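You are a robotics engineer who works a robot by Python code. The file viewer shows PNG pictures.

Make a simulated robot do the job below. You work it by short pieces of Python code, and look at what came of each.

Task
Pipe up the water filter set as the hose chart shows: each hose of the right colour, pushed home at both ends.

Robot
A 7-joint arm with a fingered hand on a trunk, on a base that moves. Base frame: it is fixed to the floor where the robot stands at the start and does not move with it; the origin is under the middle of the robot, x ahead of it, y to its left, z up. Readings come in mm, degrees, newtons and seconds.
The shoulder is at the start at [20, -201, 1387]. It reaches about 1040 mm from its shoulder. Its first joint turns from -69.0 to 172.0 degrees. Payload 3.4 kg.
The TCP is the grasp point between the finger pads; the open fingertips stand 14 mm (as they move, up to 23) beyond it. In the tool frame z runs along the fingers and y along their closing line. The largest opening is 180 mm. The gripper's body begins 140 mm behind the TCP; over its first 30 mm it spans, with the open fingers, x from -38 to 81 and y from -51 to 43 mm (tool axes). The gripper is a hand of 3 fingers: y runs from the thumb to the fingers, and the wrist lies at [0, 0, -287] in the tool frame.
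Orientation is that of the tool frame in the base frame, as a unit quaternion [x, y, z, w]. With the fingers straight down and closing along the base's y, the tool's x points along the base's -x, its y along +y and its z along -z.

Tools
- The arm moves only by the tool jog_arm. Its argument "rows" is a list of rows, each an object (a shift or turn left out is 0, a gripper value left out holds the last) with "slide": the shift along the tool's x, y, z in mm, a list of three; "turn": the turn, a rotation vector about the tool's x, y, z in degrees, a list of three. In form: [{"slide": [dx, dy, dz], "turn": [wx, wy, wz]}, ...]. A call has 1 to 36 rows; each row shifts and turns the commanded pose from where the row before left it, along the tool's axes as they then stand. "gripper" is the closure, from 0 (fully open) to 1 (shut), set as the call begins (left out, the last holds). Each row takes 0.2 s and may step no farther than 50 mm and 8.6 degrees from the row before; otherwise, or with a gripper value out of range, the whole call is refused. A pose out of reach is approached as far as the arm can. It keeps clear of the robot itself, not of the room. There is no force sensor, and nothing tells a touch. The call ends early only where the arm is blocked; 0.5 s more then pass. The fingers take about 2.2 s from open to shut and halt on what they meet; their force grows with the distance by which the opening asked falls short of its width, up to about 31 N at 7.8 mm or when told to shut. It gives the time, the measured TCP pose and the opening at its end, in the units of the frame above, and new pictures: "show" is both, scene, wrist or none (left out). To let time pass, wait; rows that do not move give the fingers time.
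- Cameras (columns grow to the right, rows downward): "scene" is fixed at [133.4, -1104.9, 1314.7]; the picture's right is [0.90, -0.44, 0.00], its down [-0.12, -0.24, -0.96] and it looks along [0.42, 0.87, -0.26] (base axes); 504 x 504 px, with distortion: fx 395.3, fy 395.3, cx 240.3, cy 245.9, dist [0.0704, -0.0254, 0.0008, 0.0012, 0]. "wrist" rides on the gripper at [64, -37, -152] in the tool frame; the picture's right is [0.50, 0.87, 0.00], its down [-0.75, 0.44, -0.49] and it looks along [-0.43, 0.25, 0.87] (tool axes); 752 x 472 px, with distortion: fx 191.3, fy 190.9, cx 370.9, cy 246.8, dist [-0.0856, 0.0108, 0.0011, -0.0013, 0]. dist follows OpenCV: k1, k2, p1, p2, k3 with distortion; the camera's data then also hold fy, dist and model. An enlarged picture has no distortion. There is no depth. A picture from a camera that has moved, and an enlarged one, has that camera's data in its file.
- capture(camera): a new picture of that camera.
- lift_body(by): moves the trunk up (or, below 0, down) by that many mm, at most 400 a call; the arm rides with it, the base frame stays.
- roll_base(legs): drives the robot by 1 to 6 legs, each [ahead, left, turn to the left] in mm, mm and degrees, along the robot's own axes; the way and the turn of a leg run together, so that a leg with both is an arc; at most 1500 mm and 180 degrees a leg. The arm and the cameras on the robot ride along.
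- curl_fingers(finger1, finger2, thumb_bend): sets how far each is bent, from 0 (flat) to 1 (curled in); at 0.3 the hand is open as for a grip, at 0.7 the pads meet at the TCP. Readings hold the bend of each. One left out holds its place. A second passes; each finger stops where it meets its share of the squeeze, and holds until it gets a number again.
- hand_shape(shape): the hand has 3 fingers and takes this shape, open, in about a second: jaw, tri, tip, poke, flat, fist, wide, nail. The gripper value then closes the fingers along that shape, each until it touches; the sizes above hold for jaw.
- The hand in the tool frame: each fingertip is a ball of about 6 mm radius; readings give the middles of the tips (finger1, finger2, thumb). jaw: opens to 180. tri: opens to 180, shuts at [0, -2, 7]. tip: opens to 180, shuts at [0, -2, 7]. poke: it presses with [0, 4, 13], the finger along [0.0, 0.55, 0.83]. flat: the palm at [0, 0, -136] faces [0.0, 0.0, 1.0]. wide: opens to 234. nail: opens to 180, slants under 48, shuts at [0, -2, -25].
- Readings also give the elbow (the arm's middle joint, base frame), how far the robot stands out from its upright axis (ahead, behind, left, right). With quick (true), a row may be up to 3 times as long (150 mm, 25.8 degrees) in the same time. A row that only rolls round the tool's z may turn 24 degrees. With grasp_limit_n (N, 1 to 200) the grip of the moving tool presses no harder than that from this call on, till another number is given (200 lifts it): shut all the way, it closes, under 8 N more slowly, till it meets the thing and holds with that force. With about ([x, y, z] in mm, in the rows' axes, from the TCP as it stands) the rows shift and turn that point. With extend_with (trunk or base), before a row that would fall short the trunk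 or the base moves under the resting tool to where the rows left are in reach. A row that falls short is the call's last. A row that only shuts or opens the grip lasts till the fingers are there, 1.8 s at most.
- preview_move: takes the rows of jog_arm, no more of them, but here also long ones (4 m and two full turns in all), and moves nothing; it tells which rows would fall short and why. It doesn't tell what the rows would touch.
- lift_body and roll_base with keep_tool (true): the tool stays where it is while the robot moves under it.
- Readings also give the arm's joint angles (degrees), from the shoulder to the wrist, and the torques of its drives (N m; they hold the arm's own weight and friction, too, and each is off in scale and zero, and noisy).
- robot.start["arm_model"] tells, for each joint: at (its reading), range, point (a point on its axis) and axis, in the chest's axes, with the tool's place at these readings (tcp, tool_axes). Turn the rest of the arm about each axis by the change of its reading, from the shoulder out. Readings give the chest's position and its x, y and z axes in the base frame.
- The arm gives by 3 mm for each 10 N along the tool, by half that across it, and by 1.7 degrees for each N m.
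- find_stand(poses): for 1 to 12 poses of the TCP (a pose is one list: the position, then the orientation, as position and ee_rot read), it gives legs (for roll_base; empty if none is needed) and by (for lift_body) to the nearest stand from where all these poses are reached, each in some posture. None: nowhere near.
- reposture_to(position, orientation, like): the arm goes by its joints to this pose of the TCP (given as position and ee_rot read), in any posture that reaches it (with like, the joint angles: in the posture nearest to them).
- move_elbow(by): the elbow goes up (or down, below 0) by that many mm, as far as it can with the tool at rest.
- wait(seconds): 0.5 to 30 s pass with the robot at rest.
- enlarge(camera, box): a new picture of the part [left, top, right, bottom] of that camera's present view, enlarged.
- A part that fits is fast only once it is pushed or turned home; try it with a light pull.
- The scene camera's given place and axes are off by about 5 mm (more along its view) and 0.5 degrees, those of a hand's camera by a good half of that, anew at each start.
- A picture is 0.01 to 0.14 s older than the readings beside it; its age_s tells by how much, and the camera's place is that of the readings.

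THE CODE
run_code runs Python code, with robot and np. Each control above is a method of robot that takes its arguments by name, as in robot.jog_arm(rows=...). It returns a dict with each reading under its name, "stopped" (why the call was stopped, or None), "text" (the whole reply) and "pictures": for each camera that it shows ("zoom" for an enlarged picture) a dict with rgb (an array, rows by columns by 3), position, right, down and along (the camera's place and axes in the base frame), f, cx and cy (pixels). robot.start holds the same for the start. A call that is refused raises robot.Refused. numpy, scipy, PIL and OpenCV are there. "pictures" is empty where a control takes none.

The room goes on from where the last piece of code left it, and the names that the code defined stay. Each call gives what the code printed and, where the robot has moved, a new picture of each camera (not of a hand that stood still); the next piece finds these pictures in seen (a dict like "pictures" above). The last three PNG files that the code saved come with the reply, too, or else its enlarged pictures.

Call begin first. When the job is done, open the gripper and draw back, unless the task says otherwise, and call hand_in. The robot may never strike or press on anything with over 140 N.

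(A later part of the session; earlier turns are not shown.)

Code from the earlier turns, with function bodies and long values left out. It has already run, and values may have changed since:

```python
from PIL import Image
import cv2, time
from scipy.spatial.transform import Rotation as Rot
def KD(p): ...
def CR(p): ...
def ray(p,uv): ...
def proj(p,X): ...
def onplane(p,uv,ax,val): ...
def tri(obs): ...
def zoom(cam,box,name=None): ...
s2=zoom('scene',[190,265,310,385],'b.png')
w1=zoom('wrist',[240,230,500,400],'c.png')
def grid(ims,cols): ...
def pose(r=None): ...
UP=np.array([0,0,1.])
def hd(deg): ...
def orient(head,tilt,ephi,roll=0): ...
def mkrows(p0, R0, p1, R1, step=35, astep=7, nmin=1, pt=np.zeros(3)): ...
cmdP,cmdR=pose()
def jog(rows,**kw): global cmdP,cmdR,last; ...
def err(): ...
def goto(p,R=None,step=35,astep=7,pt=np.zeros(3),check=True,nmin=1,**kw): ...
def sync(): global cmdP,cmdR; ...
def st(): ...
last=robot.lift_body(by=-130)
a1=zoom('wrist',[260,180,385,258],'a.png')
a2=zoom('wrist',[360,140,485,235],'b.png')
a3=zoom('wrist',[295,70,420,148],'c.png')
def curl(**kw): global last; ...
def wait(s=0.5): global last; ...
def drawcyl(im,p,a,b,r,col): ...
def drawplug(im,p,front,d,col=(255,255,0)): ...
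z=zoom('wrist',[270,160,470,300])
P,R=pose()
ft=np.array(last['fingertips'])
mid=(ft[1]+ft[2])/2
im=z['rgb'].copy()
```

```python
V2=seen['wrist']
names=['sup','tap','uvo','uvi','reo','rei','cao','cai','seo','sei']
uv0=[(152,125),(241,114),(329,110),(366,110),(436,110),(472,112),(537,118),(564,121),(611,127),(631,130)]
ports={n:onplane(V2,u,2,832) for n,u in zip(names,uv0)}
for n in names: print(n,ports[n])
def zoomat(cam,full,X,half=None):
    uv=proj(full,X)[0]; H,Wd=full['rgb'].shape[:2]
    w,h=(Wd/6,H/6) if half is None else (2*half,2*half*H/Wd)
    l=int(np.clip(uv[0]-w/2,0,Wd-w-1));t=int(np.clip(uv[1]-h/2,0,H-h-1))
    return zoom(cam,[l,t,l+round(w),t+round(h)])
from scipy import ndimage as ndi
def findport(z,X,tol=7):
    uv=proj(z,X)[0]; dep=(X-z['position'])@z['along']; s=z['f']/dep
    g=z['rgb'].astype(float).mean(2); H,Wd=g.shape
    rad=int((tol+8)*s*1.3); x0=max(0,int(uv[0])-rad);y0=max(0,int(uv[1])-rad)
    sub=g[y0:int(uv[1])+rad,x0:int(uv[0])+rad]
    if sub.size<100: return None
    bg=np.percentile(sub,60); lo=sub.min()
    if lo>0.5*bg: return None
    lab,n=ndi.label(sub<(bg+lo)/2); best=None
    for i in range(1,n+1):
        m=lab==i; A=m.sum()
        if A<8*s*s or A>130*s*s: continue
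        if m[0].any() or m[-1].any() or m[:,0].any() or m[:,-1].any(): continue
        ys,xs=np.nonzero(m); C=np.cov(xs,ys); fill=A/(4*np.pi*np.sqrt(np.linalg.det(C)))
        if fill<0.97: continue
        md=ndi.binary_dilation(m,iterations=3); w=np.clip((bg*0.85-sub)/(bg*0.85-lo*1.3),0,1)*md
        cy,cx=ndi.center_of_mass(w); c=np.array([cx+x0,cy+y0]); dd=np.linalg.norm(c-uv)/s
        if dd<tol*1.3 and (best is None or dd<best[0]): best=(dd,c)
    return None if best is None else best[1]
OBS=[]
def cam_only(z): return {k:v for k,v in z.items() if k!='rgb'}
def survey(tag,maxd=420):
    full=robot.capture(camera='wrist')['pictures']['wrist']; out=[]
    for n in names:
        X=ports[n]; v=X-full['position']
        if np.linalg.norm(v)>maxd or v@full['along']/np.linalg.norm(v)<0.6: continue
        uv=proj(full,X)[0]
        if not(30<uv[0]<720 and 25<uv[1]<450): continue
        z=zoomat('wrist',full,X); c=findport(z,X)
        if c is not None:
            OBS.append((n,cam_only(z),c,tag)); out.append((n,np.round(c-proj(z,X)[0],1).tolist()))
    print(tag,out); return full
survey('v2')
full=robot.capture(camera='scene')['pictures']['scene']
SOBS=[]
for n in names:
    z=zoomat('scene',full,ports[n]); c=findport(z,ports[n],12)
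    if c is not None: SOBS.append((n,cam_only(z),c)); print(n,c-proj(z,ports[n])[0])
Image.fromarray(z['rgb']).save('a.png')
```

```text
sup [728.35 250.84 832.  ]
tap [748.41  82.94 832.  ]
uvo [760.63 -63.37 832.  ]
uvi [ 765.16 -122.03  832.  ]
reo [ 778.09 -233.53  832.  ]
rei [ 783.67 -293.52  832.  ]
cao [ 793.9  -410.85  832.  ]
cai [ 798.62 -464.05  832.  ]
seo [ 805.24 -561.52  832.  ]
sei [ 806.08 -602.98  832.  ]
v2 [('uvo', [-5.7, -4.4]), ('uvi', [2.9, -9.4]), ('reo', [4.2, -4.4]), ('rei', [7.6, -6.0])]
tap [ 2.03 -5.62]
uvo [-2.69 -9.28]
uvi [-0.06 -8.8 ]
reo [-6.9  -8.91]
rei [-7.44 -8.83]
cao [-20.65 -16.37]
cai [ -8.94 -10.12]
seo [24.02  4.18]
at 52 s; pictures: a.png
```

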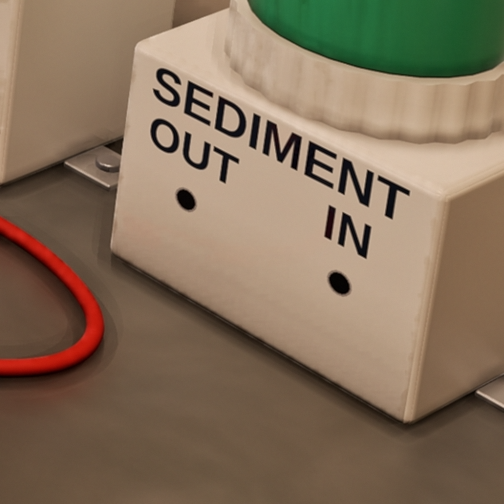

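```python
s4=zoom('scene',[205,195,295,285],'a.png')
w4=zoom('wrist',[60,0,300,150],'b.png')
```

```text
at 52 s; pictures: a.png, b.png
```

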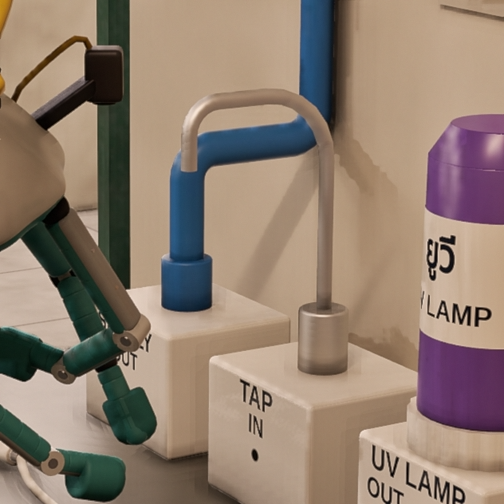

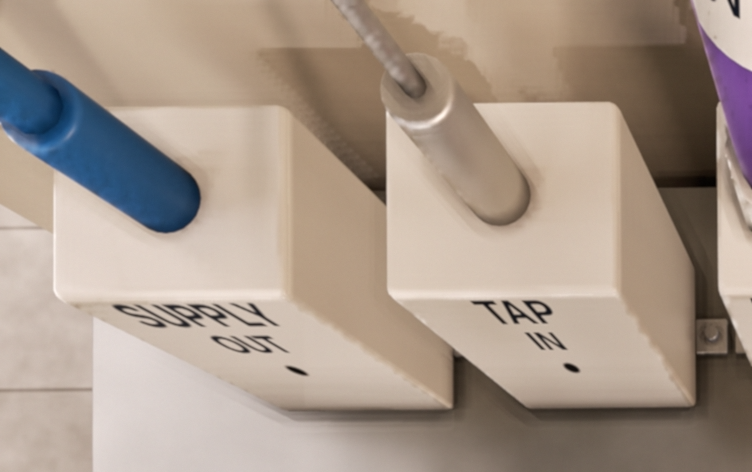

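```python
print('spout tip',tri([(s4,(189,171)),(w1,(569,388))]))
print('tap collar top',tri([(s4,(323,308)),(w4,(416,90))]))
print('spout top',onplane(s4,(240,96),1,88))
print('uv top',onplane(s4,(485,122),1,-90))
print('block top', tri([(s4,(212,357)),(w4,(392,294))]), tri([(s4,(312,408)),(w4,(620,292))]))
HEAD=5.5
R1=orient(HEAD,35,30)
goto([620,-150,930],R1); st(); survey('a')
goto([680,-100,880]); st(); full=survey('b')
```

```text
spout tip (array([ 706.36,   92.78, 1020.95]), [2.5923456882805485, 2.592345688280724])
tap collar top (array([798.72,  86.06, 924.82]), [1.5016224346851184, 1.501622434685619])
spout top [ 740.61   88.   1067.5 ]
uv top [ 801.91  -90.   1077.59]
block top (array([741.19, 132.59, 887.05]), [2.539926198334219, 2.5399261983342605]) (array([753.55,  17.47, 885.09]), [1.475729903764778, 1.4757299037648646])
t 54.2 pos [619.9, -150.7, 930.1] err [-0.1 -0.7  0.1] [-0.13 -0.08 -0.38] q [67.9, 49.6, -69.0, 110.6, -131.6, 76.2, -66.3] elb [282.4, -475.5, 1161.2]
a [('uvo', [10.7, -1.8]), ('uvi', [17.3, 3.6]), ('reo', [12.2, 5.7]), ('rei', [13.1, 6.2])]
t 55.3 pos [680.1, -99.4, 880.3] err [0.1 0.6 0.3] [-0.06 -0.1  -0.59] q [66.5, 38.1, -71.2, 95.8, -136.4, 71.8, -68.0] elb [321.1, -416.7, 1132.7]
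b [('tap', [23.0, 37.6]), ('uvo', [20.4, 9.0]), ('uvi', [28.0, 13.9])]
at 55 s; pictures: scene, wrist, 104_zoom.png, 105_zoom.png, 106_zoom.png
```

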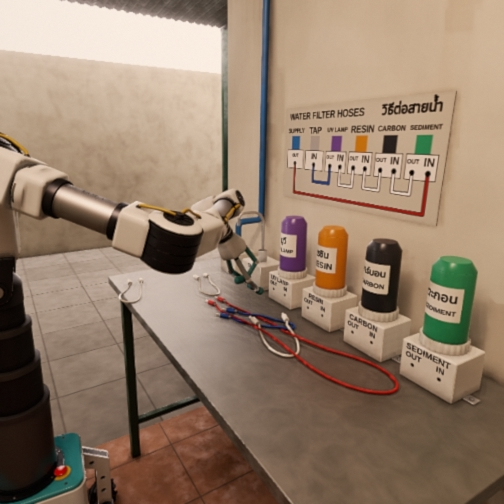

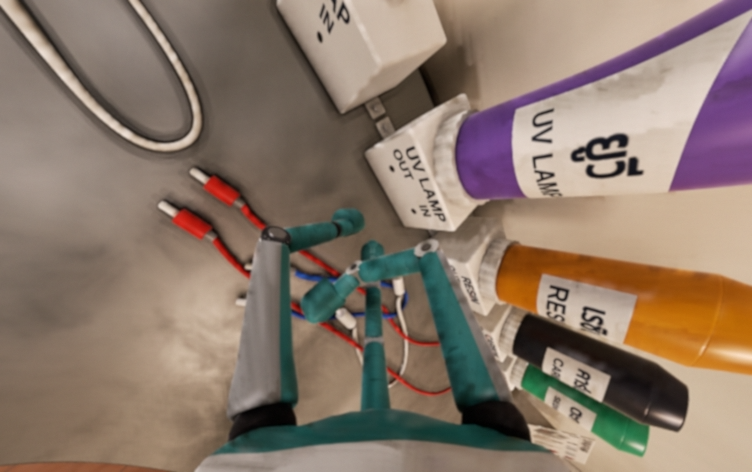

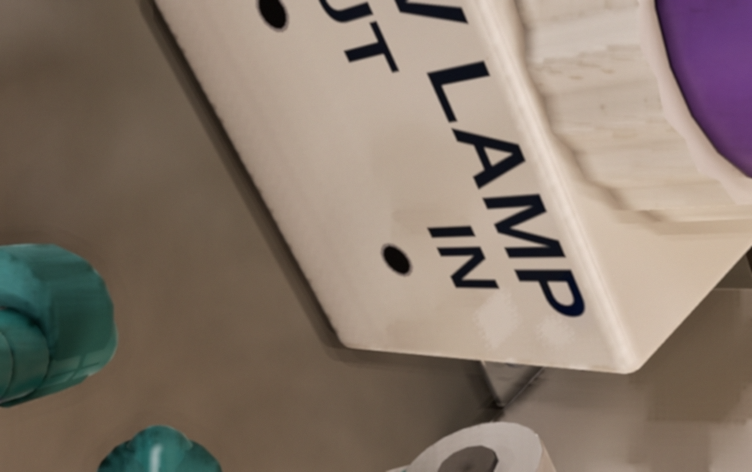

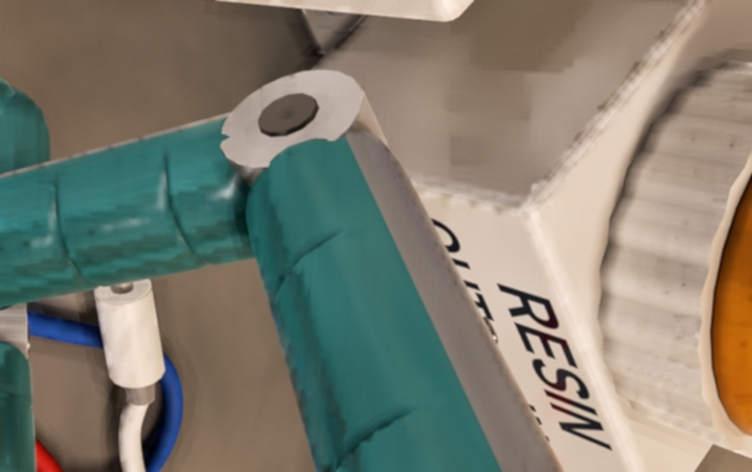

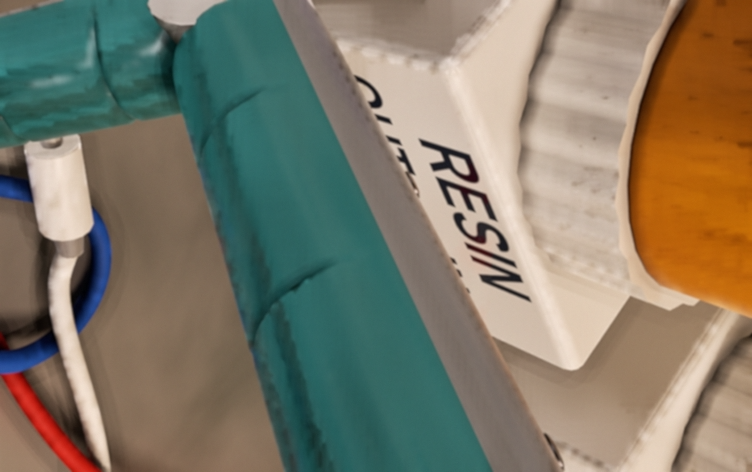

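```python
ports['cao']=np.array([796.,-400,834]);ports['cai']=np.array([802.,-461,834]);ports['seo']=np.array([813.,-569,834]);ports['sei']=np.array([819.,-630,834]);ports['tap']=np.array([750.,88,834]);ports['sup']=np.array([735.,240,834])
goto([690,-200,870],orient(HEAD,45,30)); survey('c')
goto([700,-330,880],orient(HEAD,35,30)); survey('d')
goto([650,-380,900],orient(HEAD+20,50,30)); survey('e')
goto([720,-500,880],orient(HEAD,35,30)); survey('f'); st()
goto([690,-560,900],orient(HEAD-20,45,30)); survey('g'); st()
goto([740,-660,880],orient(HEAD,35,30)); survey('h'); st()
```

```text
c [('uvo', [17.2, -11.9]), ('uvi', [29.9, -0.2]), ('reo', [23.6, 4.3])]
d [('reo', [9.3, -7.6]), ('rei', [14.5, 0.8])]
e [('uvi', [15.9, -13.2]), ('reo', [14.0, -15.8]), ('rei', [17.1, -12.0]), ('cao', [13.4, 8.7])]
f [('cao', [2.7, 22.2]), ('cai', [4.1, 22.1])]
t 60.6 pos [719.7, -501.3, 881.1] err [-0.3 -1.3  1.1] [-0.16 -0.08 -0.28] q [63.3, 65.1, -69.2, 65.6, -94.0, 45.5, -128.5] elb [203.1, -535.1, 1177.6]
g [('cao', [-3.4, 7.2]), ('cai', [-1.3, 8.1]), ('seo', [9.6, 18.9]), ('sei', [8.2, 15.9])]
t 62.0 pos [689.0, -560.2, 900.0] err [-1.  -0.2  0. ] [ 0.07 -0.24 -0.13] q [61.3, 74.3, -69.8, 80.5, -119.7, 38.4, -87.0] elb [148.3, -562.5, 1200.3]
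h [('seo', [-1.0, 17.8]), ('sei', [0.0, 16.9])]
t 64.5 pos [738.4, -661.5, 880.9] err [-1.6 -1.5  0.9] [ 0.04 -0.29 -0.3 ] q [64.0, 53.4, -49.5, 23.4, -86.4, 55.9, -169.2] elb [260.7, -495.5, 1155.5]
at 64 s; pictures: scene, wrist, 147_zoom.png, 151_zoom.png, 152_zoom.png
```

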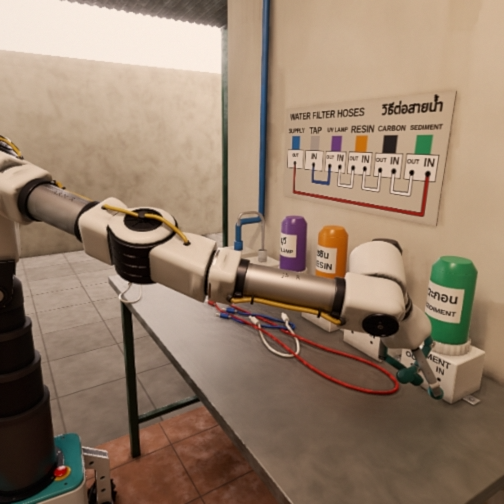

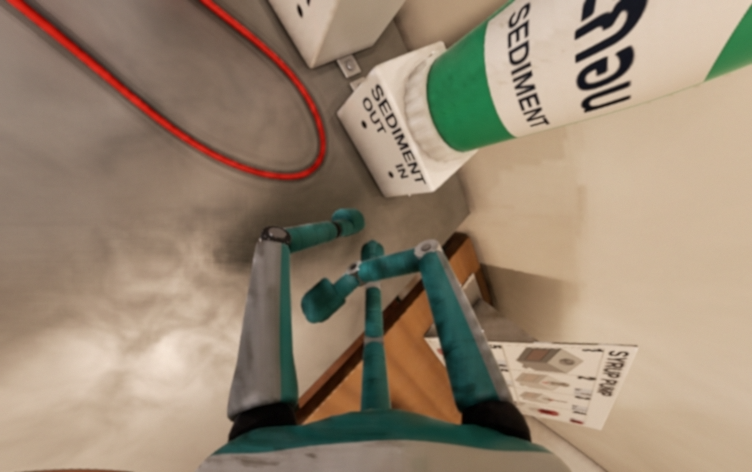

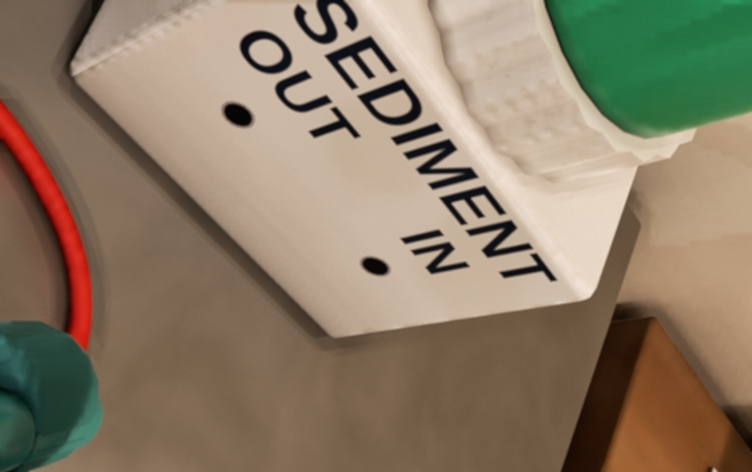

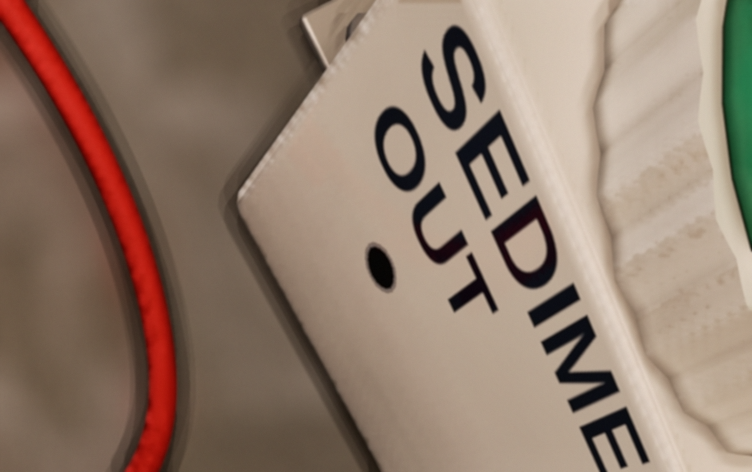

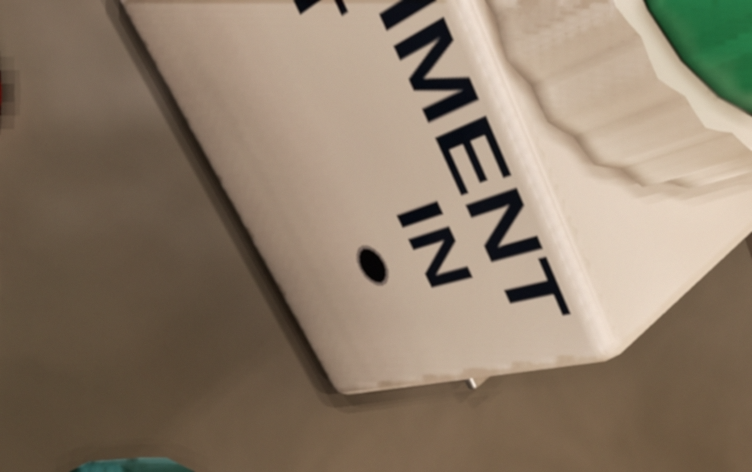

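```python
goto([620,-400,930],orient(HEAD,35,30)); survey('i')
goto([600,0,900],orient(HEAD,35,30)); survey('j'); st()
goto([640,60,870],orient(HEAD,45,30)); survey('k'); st()
goto([620,180,880],orient(HEAD+10,45,30)); survey('l'); st()
goto([580,130,930],orient(HEAD+10,40,-30)); survey('m'); st()
```

```text
i [('reo', [2.3, -12.5]), ('rei', [5.8, -8.1]), ('cao', [5.5, 12.8]), ('cai', [5.2, 10.8])]
j [('uvo', [23.3, 2.9]), ('uvi', [26.6, 5.5])]
t 70.6 pos [599.5, -0.2, 900.9] err [-0.5 -0.2  0.9] [ 0.04 -0.29 -0.3 ] q [58.0, 27.1, -61.9, 108.2, -147.6, 91.2, -61.4] elb [334.7, -351.6, 1071.7]
k []
t 71.9 pos [639.3, 59.9, 871.8] err [-0.7 -0.1  1.8] [-0.04 -0.27 -0.23] q [59.4, 20.3, -71.4, 101.1, -160.5, 82.5, -53.7] elb [348.0, -304.2, 1067.0]
l [('sup', [0.1, -23.5])]
t 73.4 pos [620.2, 180.8, 880.7] err [0.2 0.8 0.7] [-0.1  -0.21 -0.09] q [66.9, 9.0, -79.8, 93.1, -155.7, 77.7, -52.9] elb [383.6, -230.7, 1098.0]
m [('sup', [-23.6, 2.9]), ('uvo', [16.0, -9.6])]
t 75.7 pos [580.4, 129.9, 929.3] err [ 0.4 -0.1 -0.7] [ 0.17  0.06 -0.23] q [61.2, 14.2, -66.4, 105.5, -151.9, 90.9, -2.2] elb [361.5, -267.9, 1075.0]
at 76 s; pictures: scene, wrist, 183_zoom.png, 184_zoom.png, 185_zoom.png
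```

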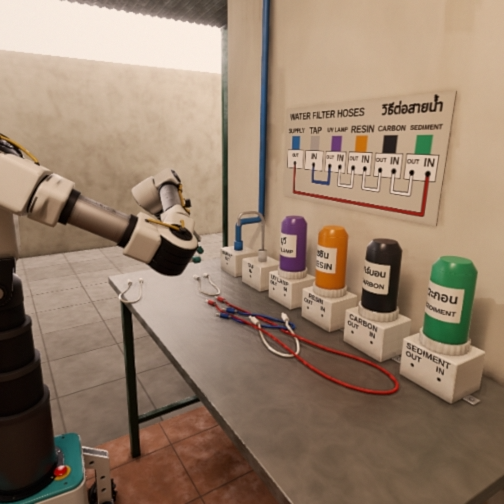

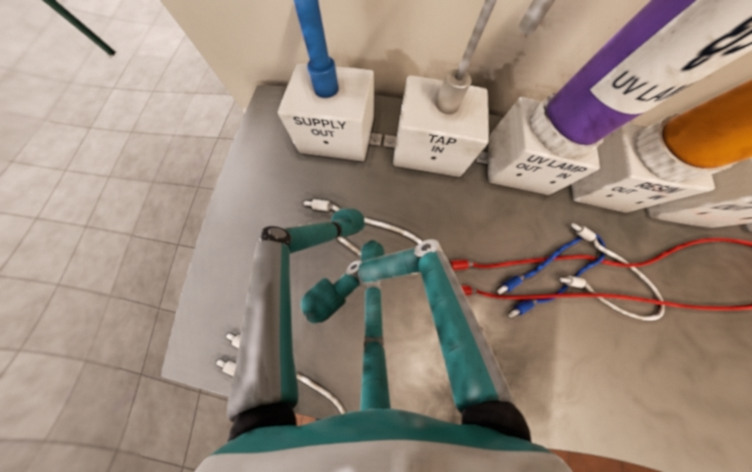

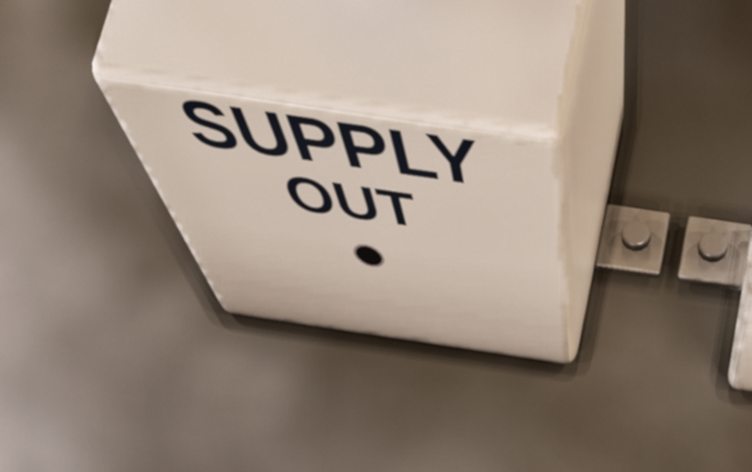

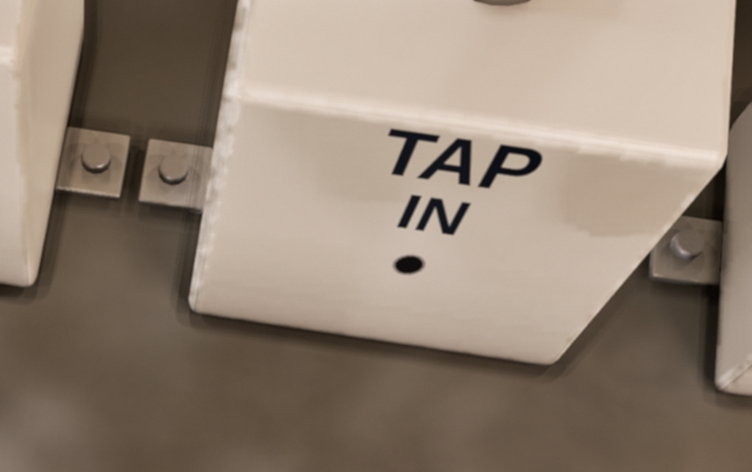

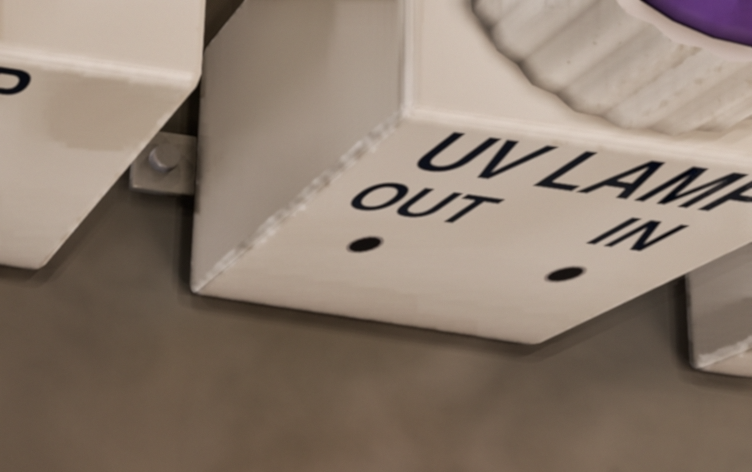

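```python
ports['tap']=np.array([746.,96,834]); survey('m2')
goto([640,50,875],orient(HEAD,40,30)); survey('n')
goto([600,130,900],orient(HEAD+15,45,30)); survey('o')
from scipy.optimize import least_squares
CAL=np.zeros(6); SCAL=np.zeros(6)
def corr(z,c):
    M=CR(z); q=dict(z); q['position']=np.array(z['position'])+M.T@c[:3]
    M2=Rot.from_rotvec(np.radians(c[3:6])).as_matrix()@M
    q['right'],q['down'],q['along']=M2; return q
def resid(x):
    c=x[:6];P=x[6:].reshape(-1,3);out=[]
    for n,z,uv,tag in OBS:
        q=corr(z,c);X=P[names.index(n)];dep=(X-q['position'])@q['along']
        out+=list((proj(q,X)[0]-uv)*dep/z['f'])
    out+=list(c[:3]/2.5*0.5)+list(c[3:]/0.3*0.5)
    return np.array(out)
x0=np.r_[np.zeros(6),np.array([ports[n] for n in names]).ravel()]
sol=least_squares(resid,x0,loss='soft_l1',f_scale=1.0)
print(sol.x[:6]); P=sol.x[6:].reshape(-1,3)
for n,p in zip(names,P): print(n,p)
rr=resid(sol.x)[:-6].reshape(-1,2); print('rms',np.sqrt((rr**2).mean()))
for (n,z,uv,tag),e in zip(OBS,rr): print(tag,n,e,end='; ')
```

```text
m2 [('sup', [-23.6, 2.9]), ('uvo', [16.0, -9.6])]
n [('uvo', [25.5, 11.3])]
o [('sup', [5.1, -29.7])]
[-2.92 -1.61 -2.66  0.18 -0.18 -0.5 ]
sup [730.22 245.75 840.13]
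tap [770.45  97.24 803.09]
uvo [757.9  -63.36 840.71]
uvi [ 763.78 -123.11  840.67]
reo [ 774.16 -232.51  840.57]
rei [ 779.44 -292.26  840.99]
cao [ 788.34 -401.39  842.42]
cai [ 793.21 -460.55  843.25]
seo [ 807.6  -570.05  838.67]
sei [ 813.24 -630.25  838.7 ]
rms 0.45831992911444436
v2 uvo [0.03 0.02]; v2 uvi [ 0.08 -0.13]; v2 reo [-0.26  0.15]; v2 rei [-0.25  0.34]; a uvo [ 0.5  -0.13]; a uvi [ 0.72 -0.01]; a reo [ 0.56 -0.28]; a rei [ 0.63 -0.06]; b tap [ 0. -0.]; b uvo [ 0.08 -0.72]; b uvi [ 0.24 -0.66]; c uvo [-0.14  0.06]; c uvi [0.08 0.3 ]; c reo [-0.02  0.3 ]; d reo [-0.11  0.42]; d rei [-0.1   0.22]; e uvi [-0.45 -0.2 ]; e reo [-0.37  0.22]; e rei [-0.29  0.18]; e cao [0.05 0.08]; f cao [-0.68 -1.64]; f cai [-0.73 -1.5 ]; g cao [0.51 0.47]; g cai [0.5  0.44]; g seo [ 0. -0.]; g sei [ 0.02 -0.03]; h seo [-0.  0.]; h sei [-0.02  0.02]; i reo [ 0.26 -0.51]; i rei [ 0.33 -0.29]; i cao [0.18 0.15]; i cai [0.3  0.26]; j uvo [-0.81  0.58]; j uvi [-0.75  0.35]; l sup [0.52 0.08]; m sup [-0.37 -0.27]; m uvo [0.32 0.23]; m2 sup [-0.37 -0.27]; m2 uvo [0.31 0.23]; n uvo [ 0.04 -0.88]; o sup [-1.19  0.93];
at 79 s; pictures: scene, wrist, 200_zoom.png, 201_zoom.png, 202_zoom.png
```

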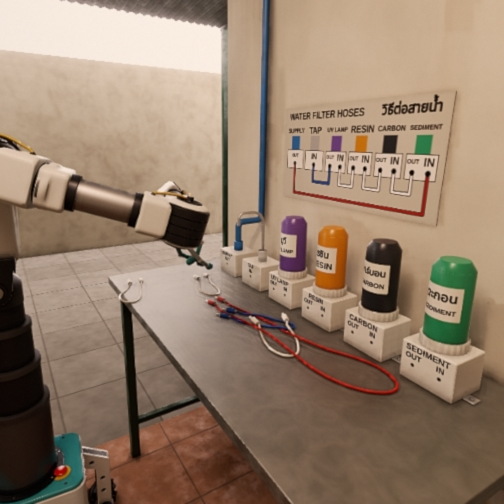

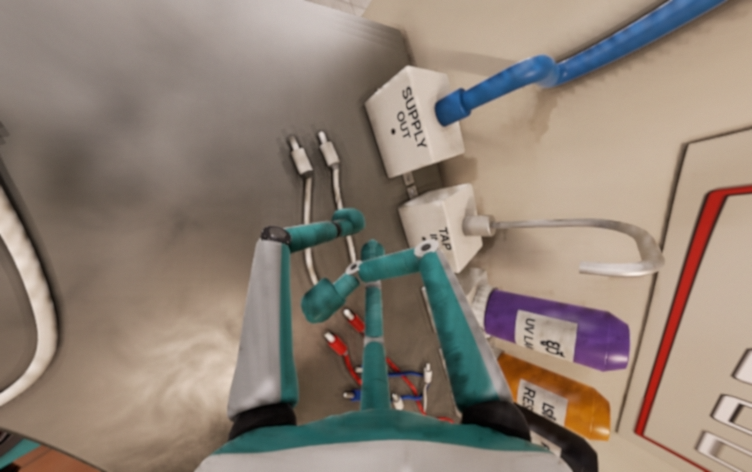

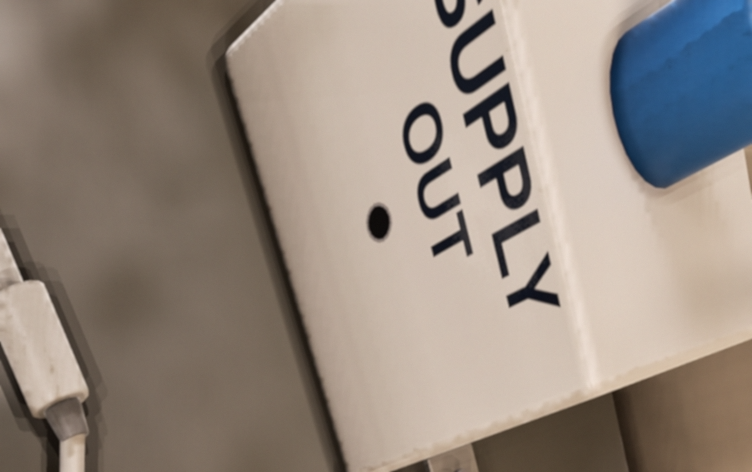

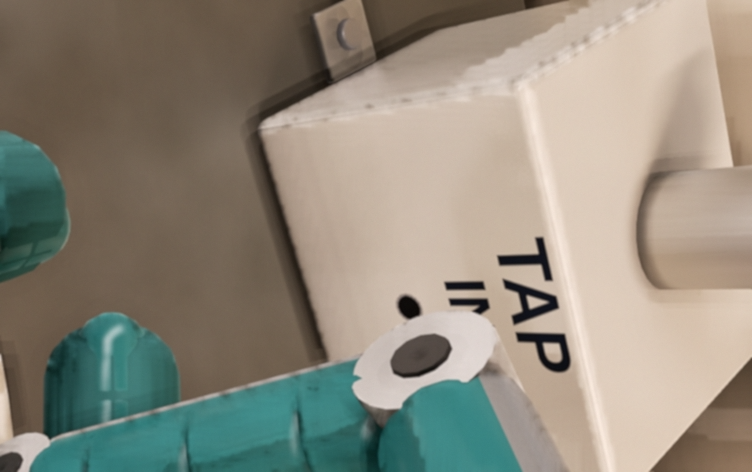

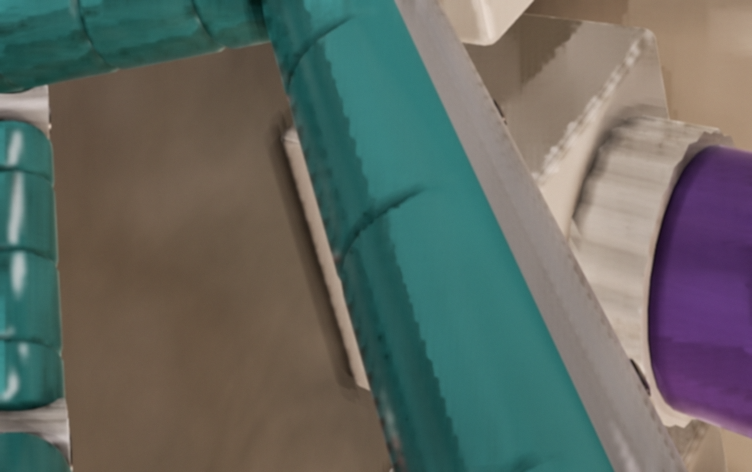

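```python
def resid2(x):
    c=x[:6];x0,ang,z0=x[6:9];s=x[9:]
    P=np.array([[x0,0,z0]])+np.outer(s,hd(ang+90))
    return resid(np.r_[c,P.ravel()])
s0=np.array([246,87,-63,-123,-233,-293,-403,-463,-573,-633.])
sol2=least_squares(resid2,np.r_[sol.x[:6],752,5.4,840.7,s0],loss='soft_l1',f_scale=1.0)
x=sol2.x;print(x); print('rms',np.sqrt((resid2(x)[:-6]**2).mean()))
CAL=x[:6].copy();HEAD=x[7];P=np.array([[x[6],0,x[8]]])+np.outer(x[9:],hd(HEAD+90))
ports={n:p for n,p in zip(names,P)};print(ports)
def rs(c): 
    out=[]
    for n,z,uv in SOBS:
        q=corr(z,c);X=ports[n];out+=list((proj(q,X)[0]-uv)*((X-q['position'])@q['along'])/z['f'])
    return np.r_[out,c[:3]/5*0.5,c[3:]/0.5*0.5]
ss=least_squares(rs,np.zeros(6));SCAL=ss.x;print(SCAL,ss.fun)
def W(z): return corr(z,CAL)
def S(z): return corr(z,SCAL)
# table height from block's bottom corners on the face plane
def onface(p,uv,off=0):
    o,d=ray(p,uv);n=hd(HEAD);return o+d*((ports['uvo']+off*n-o)@n)/(d@n)
print(onface(W(a3),(340,337)),onface(W(a3),(300,98)))
for n,a,b in [('red1',(128,147),(174,195)),('red2',(88,160),(205,330)),('blue1',(169,194),(492,242)),('blue2',(143,213),(574,360))]:
    print(n,tri([(S(s2),a),(W(a1),b)]))
z=W(zoom('wrist',[310,190,435,268]));P_,R_=pose();im=z['rgb'].copy()
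for X in P_+R_.apply(last['fingertips']):
    uv=proj(z,X)[0]; cv2.circle(im,(int(uv[0]),int(uv[1])),int(6*z['f']/((X-z['position'])@z['along'])),(255,255,0),1)
Image.fromarray(im).save('a.png')
```

```text
[  -2.41   -1.92   -2.37    0.18   -0.13   -0.43  752.55    5.37  840.53  246.69   75.07  -63.52 -123.52 -233.41 -293.42 -402.99 -463.   -572.36 -632.14]
rms 0.5314781878121483
{'sup': array([729.44, 245.61, 840.53]), 'tap': array([745.51,  74.74, 840.53]), 'uvo': array([758.5 , -63.24, 840.53]), 'uvi': array([ 764.12, -122.98,  840.53]), 'reo': array([ 774.41, -232.38,  840.53]), 'rei': array([ 780.03, -292.13,  840.53]), 'cao': array([ 790.3 , -401.22,  840.53]), 'cai': array([ 795.92, -460.96,  840.53]), 'seo': array([ 806.16, -569.84,  840.53]), 'sei': array([ 811.76, -629.36,  840.53])}
[-0.03 -2.    3.35  0.02  0.03  0.38] [ 0.15  0.13 -0.21 -0.09 -0.07 -0.03  0.02  0.01  0.12  0.02  0.04 -0.02  0.17  0.08 -0.2  -0.11 -0.   -0.2   0.34  0.02  0.03  0.38]
[761.35 -93.59 803.51] [761.33 -93.35 889.38]
red1 (array([597.89,  -2.25, 807.89]), [0.7043786402758333, 0.7043786402760533])
red2 (array([560.27, -14.32, 808.62]), [0.953360315154963, 0.9533603151552152])
blue1 (array([591.84, -92.93, 807.54]), [0.943327429323103, 0.9433274293228618])
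blue2 (array([ 560.19, -119.  ,  810.01]), [1.0553621994709417, 1.0553621994709623])
at 79 s; pictures: a.png
```

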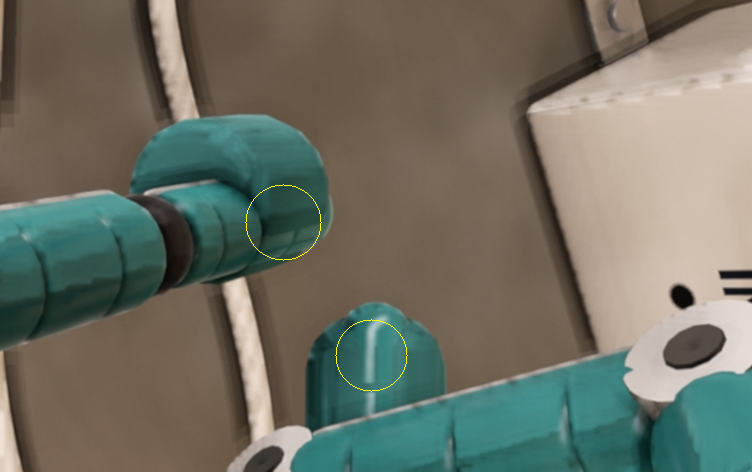

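```python
def tips(r=None):
    r=r or last; P,R=pose(r); return P+R.apply(np.array(r['fingertips']))
goto([540,-100,920],orient(HEAD,35,30))
goto([520,-330,860]); goto([520,-330,826]); st()
for zc in np.arange(822,806,-1.5):
    goto([520,-330,zc],check=False); wait(0.5)
    T=tips(); print(zc,last['position'],T[1:,2],last['fingertips'][1:],last['joint torques'][:4])
    if last['position'][2]-zc>2.5: break
```

```text
t 84.1 pos [516.3, -332.1, 825.2] err [-3.7 -2.1 -0.8] [-0.02 -0.15 -0.11] q [62.4, 79.2, -84.1, 117.6, -134.0, 46.2, -69.7] elb [119.5, -571.8, 1211.4]
822.0 [518.5, -330.9, 823.2] [812.61 811.82] [[-13.3, 7.8, 7.6], [0.2, -15.7, 8.5]] [11.86, 8.24, 9.19, 2.2]
820.5 [517.5, -330.6, 820.4] [809.81 809.02] [[-13.3, 7.8, 7.6], [0.2, -15.7, 8.5]] [11.79, 8.24, 9.21, 2.14]
819.0 [519.0, -331.7, 819.4] [808.81 808.02] [[-13.3, 7.8, 7.6], [0.2, -15.7, 8.5]] [11.85, 7.92, 9.21, 2.13]
817.5 [517.2, -331.0, 819.1] [807.79 809.05] [[-13.9, 8.0, 8.2], [0.6, -14.0, 7.7]] [11.43, 8.68, 8.36, 1.53]
816.0 [517.6, -331.1, 818.8] [808.26 809.82] [[-13.0, 7.7, 7.7], [0.2, -10.2, 7.5]] [9.45, 7.22, 7.09, 1.99]
at 90 s; pictures: scene, wrist
```

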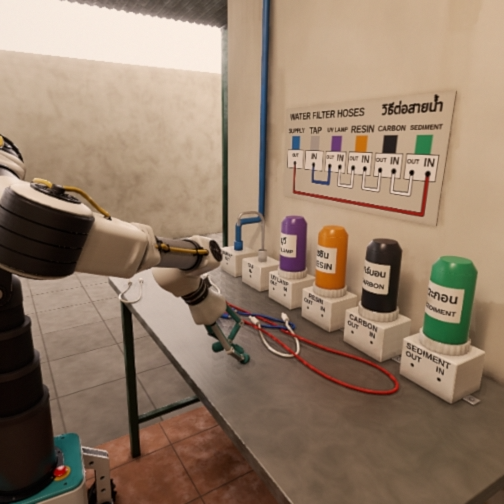

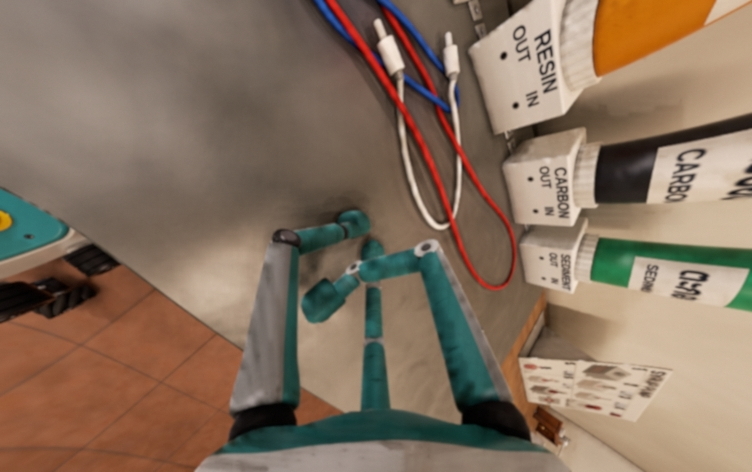

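```python
sync(); goto(cmdP+[0,0,60],check=False)
curl(finger2=0.62,thumb_bend=0.62); print(last['fingertips'])
ZP=808.3
def plugfrom(z,tipuv,rearuv,zz=ZP):
    a=onplane(z,tipuv,2,zz);b=onplane(z,rearuv,2,zz);d=(a-b);L=np.linalg.norm(d);d/=L
    return a,b,np.degrees(np.arctan2(d[1],d[0])),L
a,b,h,L=plugfrom(W(a1),(104,352),(254,320)); print(a,b,h,L)
TILT=35
PIN=np.array([-6.9,-4.0,7.3])
def tcp_for(pinch,R): return np.array(pinch)-R.apply(PIN)
R1=orient(h,TILT,30)
goto(tcp_for(b+13*hd(h)+[0,0,70],R1),R1); st()
goto(tcp_for(b+13*hd(h)+[0,0,35],R1),R1); wait(); st()
z=W(zoom('wrist',[310,180,435,258],'a.png'))
```

```text
[[-37.8, -21.4, -69.8], [-21.2, 12.3, 7.5], [-0.4, -23.7, 6.5]]
[552.6   13.25 808.3 ] [565.09 -28.19 808.3 ] 106.76833455261684 43.28675884432268
PREVIEW: would fall short: row 12, 13, 14, 15 (row 12: joint 7 at its end (1 is at the shoulder); short by 18.0 mm and 6.0 degrees; another posture of the arm reaches the last pose; with extend_with the robot looks for a place from which the rows are in reach)
fingertips at the last pose, as now bent (base frame): [[583.0, -85.0, 918.0], [583.0, -12.0, 873.0], [543.0, -24.0, 874.0]]
Traceback (most recent call last):
  File "code19", line 13, in <module>
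    goto(tcp_for(b+13*hd(h)+[0,0,70],R1),R1); st()
    ~~~~^^^^^^^^^^^^^^^^^^^^^^^^^^^^^^^^^^^^
  File "code8", line 23, in goto
    print('PREVIEW:',t); raise RuntimeError('unreachable')
                         ^^^^^^^^^^^^^^^^^^^^^^^^^^^^^^^^^
RuntimeError: unreachable
at 92 s; pictures: scene, wrist
```

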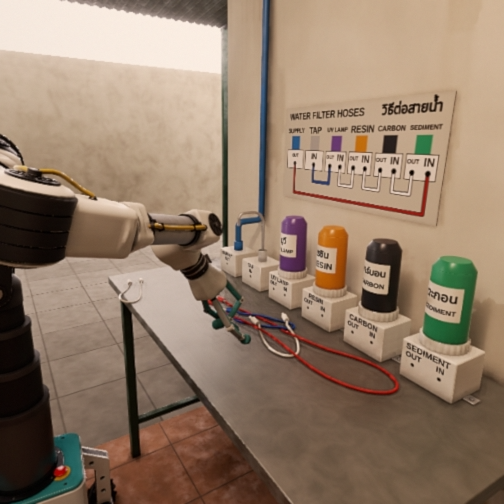

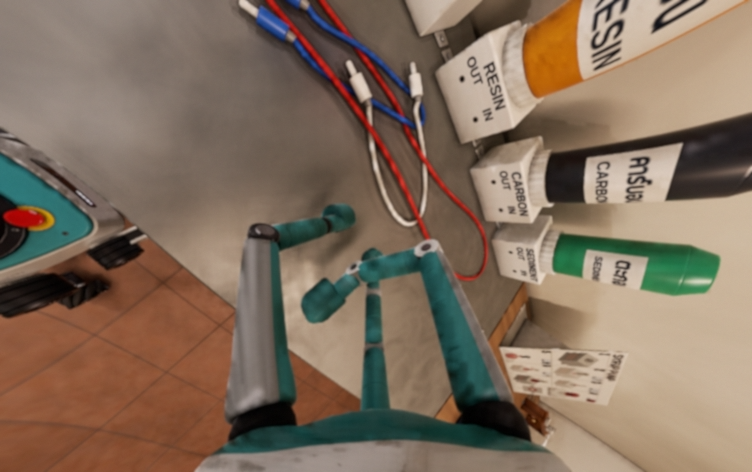

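```python
goto([470,-280,1050],orient(HEAD,35,30)); st()
q=np.array(last['joint angles']); like=q.copy(); like[4]+=180; like[5]*=-1; like[6]+=180
print(like)
try:
    last=robot.reposture_to(position=[470,-280,1050],orientation=list(orient(HEAD,35,30).as_quat()),like=[float(v) for v in like]); sync(); st(); print(last['stopped'])
except robot.Refused as e: print('refused',e)
```

```text
t 93.2 pos [472.1, -280.5, 1046.8] err [ 2.1 -0.5 -3.2] [0.02 0.25 0.14] q [78.2, 83.6, -65.3, 133.8, -108.1, 74.5, -73.7] elb [104.5, -577.0, 1253.6]
[ 78.2  83.6 -65.3 133.8  71.9 -74.5 106.3]
t 97.2 pos [469.1, -281.4, 1051.0] err [0. 0. 0.] [0. 0. 0.] q [-9.0, 117.1, 9.7, 133.6, -102.1, 46.7, -63.4] elb [93.2, -540.8, 1428.2]
None
at 97 s; pictures: scene, wrist
```

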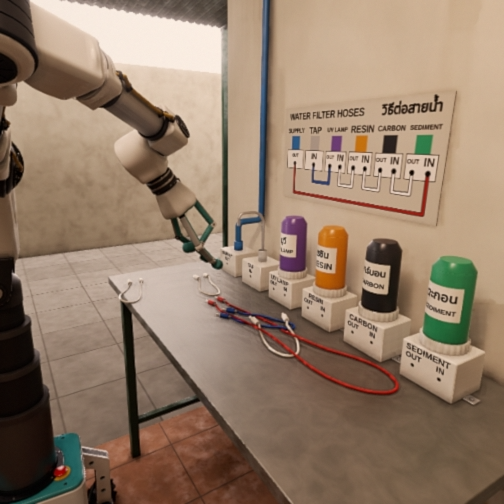

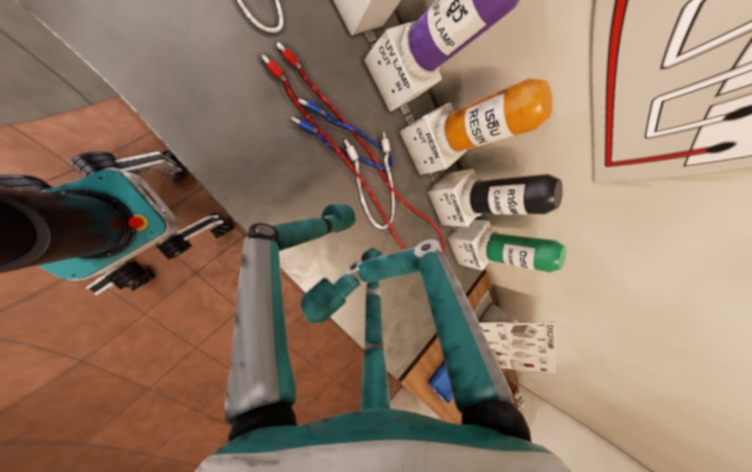

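```python
AM=robot.start['arm_model']; QAT=np.array(AM['at']); QR=np.array(AM['range']); JP=np.array(AM['point']); JA=np.array(AM['axis']); JA=JA/np.linalg.norm(JA,axis=1)[:,None]
T0=np.array(AM['tcp']); RT0=Rot.from_matrix(np.array(AM['tool_axes']).T)
def chest(r=None):
    r=r or last; return np.array(r['chest position']),Rot.from_matrix(np.array(r['chest axes']).T)
def fk(q,ch=None):
    cp,cR=ch or chest(); R=cR.as_matrix(); t=cp.copy(); pts=[];axs=[]
    for i in range(7):
        pts.append(R@JP[i]+t); axs.append(R@JA[i])
        Ri=Rot.from_rotvec(JA[i]*np.radians(q[i]-QAT[i])).as_matrix()
        t=t+R@(JP[i]-Ri@JP[i]); R=R@Ri
    return R@T0+t,Rot.from_matrix(R)*RT0,np.array(pts),np.array(axs)
p,R,pts,axs=fk(last['joint angles']); print(p,np.degrees((R*pose()[1].inv()).as_rotvec()),pts)
for q in ([40,85,-30,110,-100,12,-70],[30,95,-20,115,-100,12,-70],[20,100,-10,120,-100,12,-70],[10,110,0,125,-100,12,-70],[-9,117,9.7,133,-102,12,-70]):
    p,R,pts,axs=fk(q); print(q,p,R.apply([0,0,1]),pts[3],pts[5])
```

```text
[ 470.42 -273.7  1053.1 ] [-0.31 -0.05  0.04] [[  30.83 -123.6  1258.22]
 [  30.88 -198.5  1258.31]
 [  40.64 -301.23 1310.08]
 [  95.45 -538.44 1429.81]
 [ 194.86 -481.34 1401.35]
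 [ 306.46 -287.68 1288.39]
 [ 337.84 -284.98 1243.42]]
[40, 85, -30, 110, -100, 12, -70] [ 663.46 -311.3  1269.7 ] [ 0.93  0.36 -0.05] [  83.41 -580.51 1237.08] [ 395.41 -413.37 1282.86]
[30, 95, -20, 115, -100, 12, -70] [ 629.2  -317.   1283.47] [ 0.94  0.34 -0.1 ] [  46.75 -582.81 1292.93] [ 360.25 -413.34 1312.22]
[20, 100, -10, 120, -100, 12, -70] [ 603.15 -274.   1281.44] [ 0.91  0.39 -0.15] [  41.66 -578.4  1326.89] [ 342.17 -385.89 1324.03]
[10, 110, 0, 125, -100, 12, -70] [ 574.66 -223.71 1271.31] [ 0.87  0.43 -0.25] [  43.68 -559.99 1393.59] [ 325.63 -346.97 1343.62]
[-9, 117, 9.7, 133, -102, 12, -70] [ 507.28 -137.03 1148.02] [ 0.69  0.53 -0.49] [  95.34 -538.75 1429.23] [ 309.42 -289.74 1289.34]
at 97 s; pictures: none, as the robot has not moved
```

```python
q=np.array(last['joint angles']); q[5]=14
p,R,_,_=fk(q); goto(p,R); st()
q=np.array(last['joint angles']); like=q.copy(); like[4]+=180; like[5]*=-1; like[6]+=180
print(like)
try:
    last=robot.reposture_to(position=last['position'],orientation=last['ee_rot'],like=[float(v) for v in like]); sync(); st(); print(last['stopped'])
except robot.Refused as e: print('refused',e)
```

```text
t 99.5 pos [501.5, -138.1, 1136.9] err [-0.82  2.28 -1.88] [-0.11  0.16 -0.06] q [-17.1, 110.3, 21.7, 134.2, -103.7, 22.9, -64.2] elb [103.8, -557.7, 1385.3]
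[-17.1 110.3  21.7 134.2  76.3 -22.9 115.8]
t 100.3 pos [501.4, -137.9, 1137.2] err [0. 0. 0.] [0. 0. 0.] q [-13.0, 114.8, 16.7, 134.2, -104.1, 18.8, -61.1] elb [100.9, -543.3, 1412.7]
None
at 100 s; pictures: scene, wrist
```

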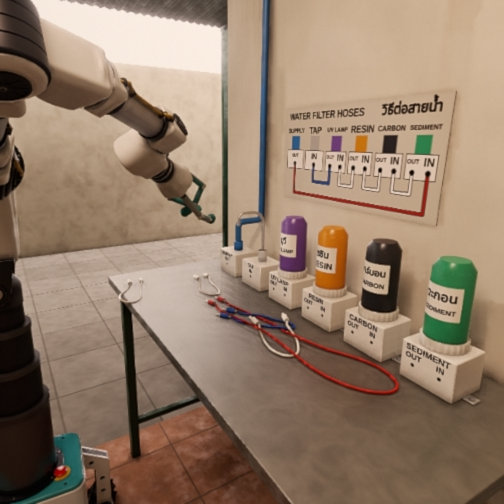

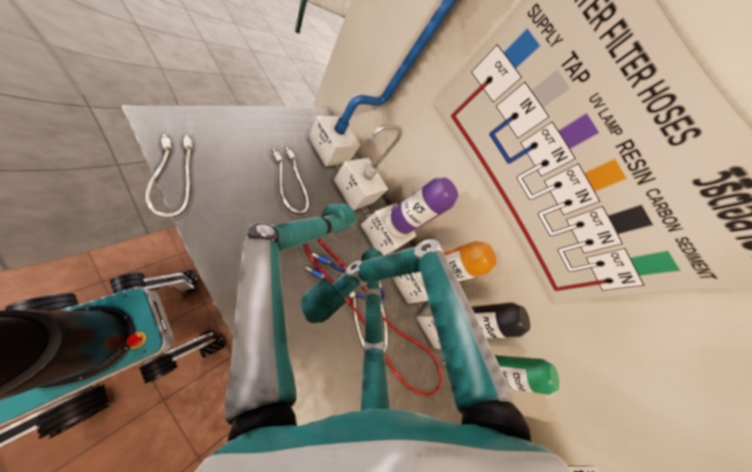

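```python
def qrows(q0,q1,n):
    rows=[];pp,Rp,_,_=fk(q0);path=[]
    for i in range(1,n+1):
        p,R,_,_=fk(q0+(q1-q0)*i/n)
        rows.append({'slide':[float(x) for x in Rp.inv().apply(p-pp)],'turn':[float(x) for x in np.degrees((Rp.inv()*R).as_rotvec())]}); pp,Rp=p,R; path.append(p)
    return rows,np.array(path)
q0=np.array(last['joint angles']); q1=q0.copy(); q1[5]=-40
rows,path=qrows(q0,q1,14); print(path[[0,7,-1]]); print(robot.preview_move(rows=rows)['text'])
q2=q1.copy(); q2[4]=70;q2[6]=110
rows2,path2=qrows(q1,q2,22); print(path2[::4]); print(robot.preview_move(rows=rows+rows2)['text'])
jog(rows); st()
```

```text
[[ 499.57 -114.9  1153.96]
 [ 464.18  -38.04 1272.59]
 [ 400.58  -20.69 1379.11]]
every row is in reach
fingertips at the last pose, as now bent (base frame): [[364.0, -73.0, 1318.0], [418.0, -22.0, 1360.0], [382.0, -15.0, 1378.0]]
[[ 417.87  -28.54 1398.41]
 [ 497.81  -80.6  1446.82]
 [ 576.5  -152.75 1440.48]
 [ 630.54 -223.52 1381.3 ]
 [ 643.9  -271.89 1286.9 ]
 [ 612.6  -283.49 1185.33]]
every row is in reach
fingertips at the last pose, as now bent (base frame): [[522.0, -314.0, 1176.0], [602.0, -311.0, 1147.0], [588.0, -271.0, 1144.0]]
t 103.6 pos [401.8, -28.4, 1377.6] err [0.36 1.25 0.07] [-0.11  0.08 -0.24] q [-15.4, 111.0, 21.4, 134.7, -106.5, -35.2, -59.5] elb [100.7, -557.2, 1388.6]
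at 104 s; pictures: scene, wrist
```

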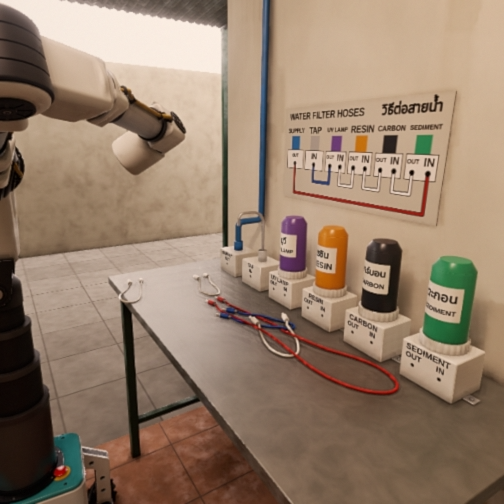

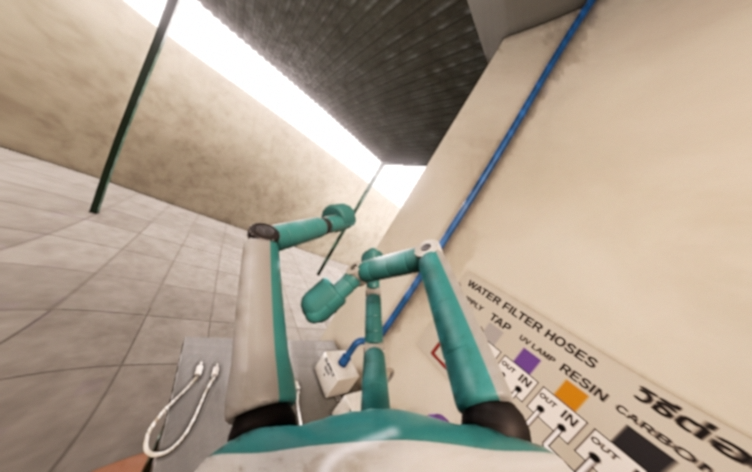

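```python
q0=np.array(last['joint angles']); q2=q0.copy(); q2[4]=70;q2[6]=110
rows2,path2=qrows(q0,q2,24); t=robot.preview_move(rows=rows2)['text']; print(t)
if 'every row' in t:
    jog(rows2); st()
    goto([520,-250,1020],orient(HEAD+30,35,30)); st()
```

```text
every row is in reach
fingertips at the last pose, as now bent (base frame): [[529.0, -282.0, 1192.0], [610.0, -269.0, 1169.0], [594.0, -231.0, 1171.0]]
Traceback (most recent call last):
  File "code24", line 5, in <module>
    jog(rows2); st()
    ~~~^^^^^^^
  File "code8", line 9, in jog
    last=robot.jog_arm(rows=ch,**kw)
Refused: row 1 steps farther than a row can; nothing moved
at 104 s; pictures: scene, wrist
```

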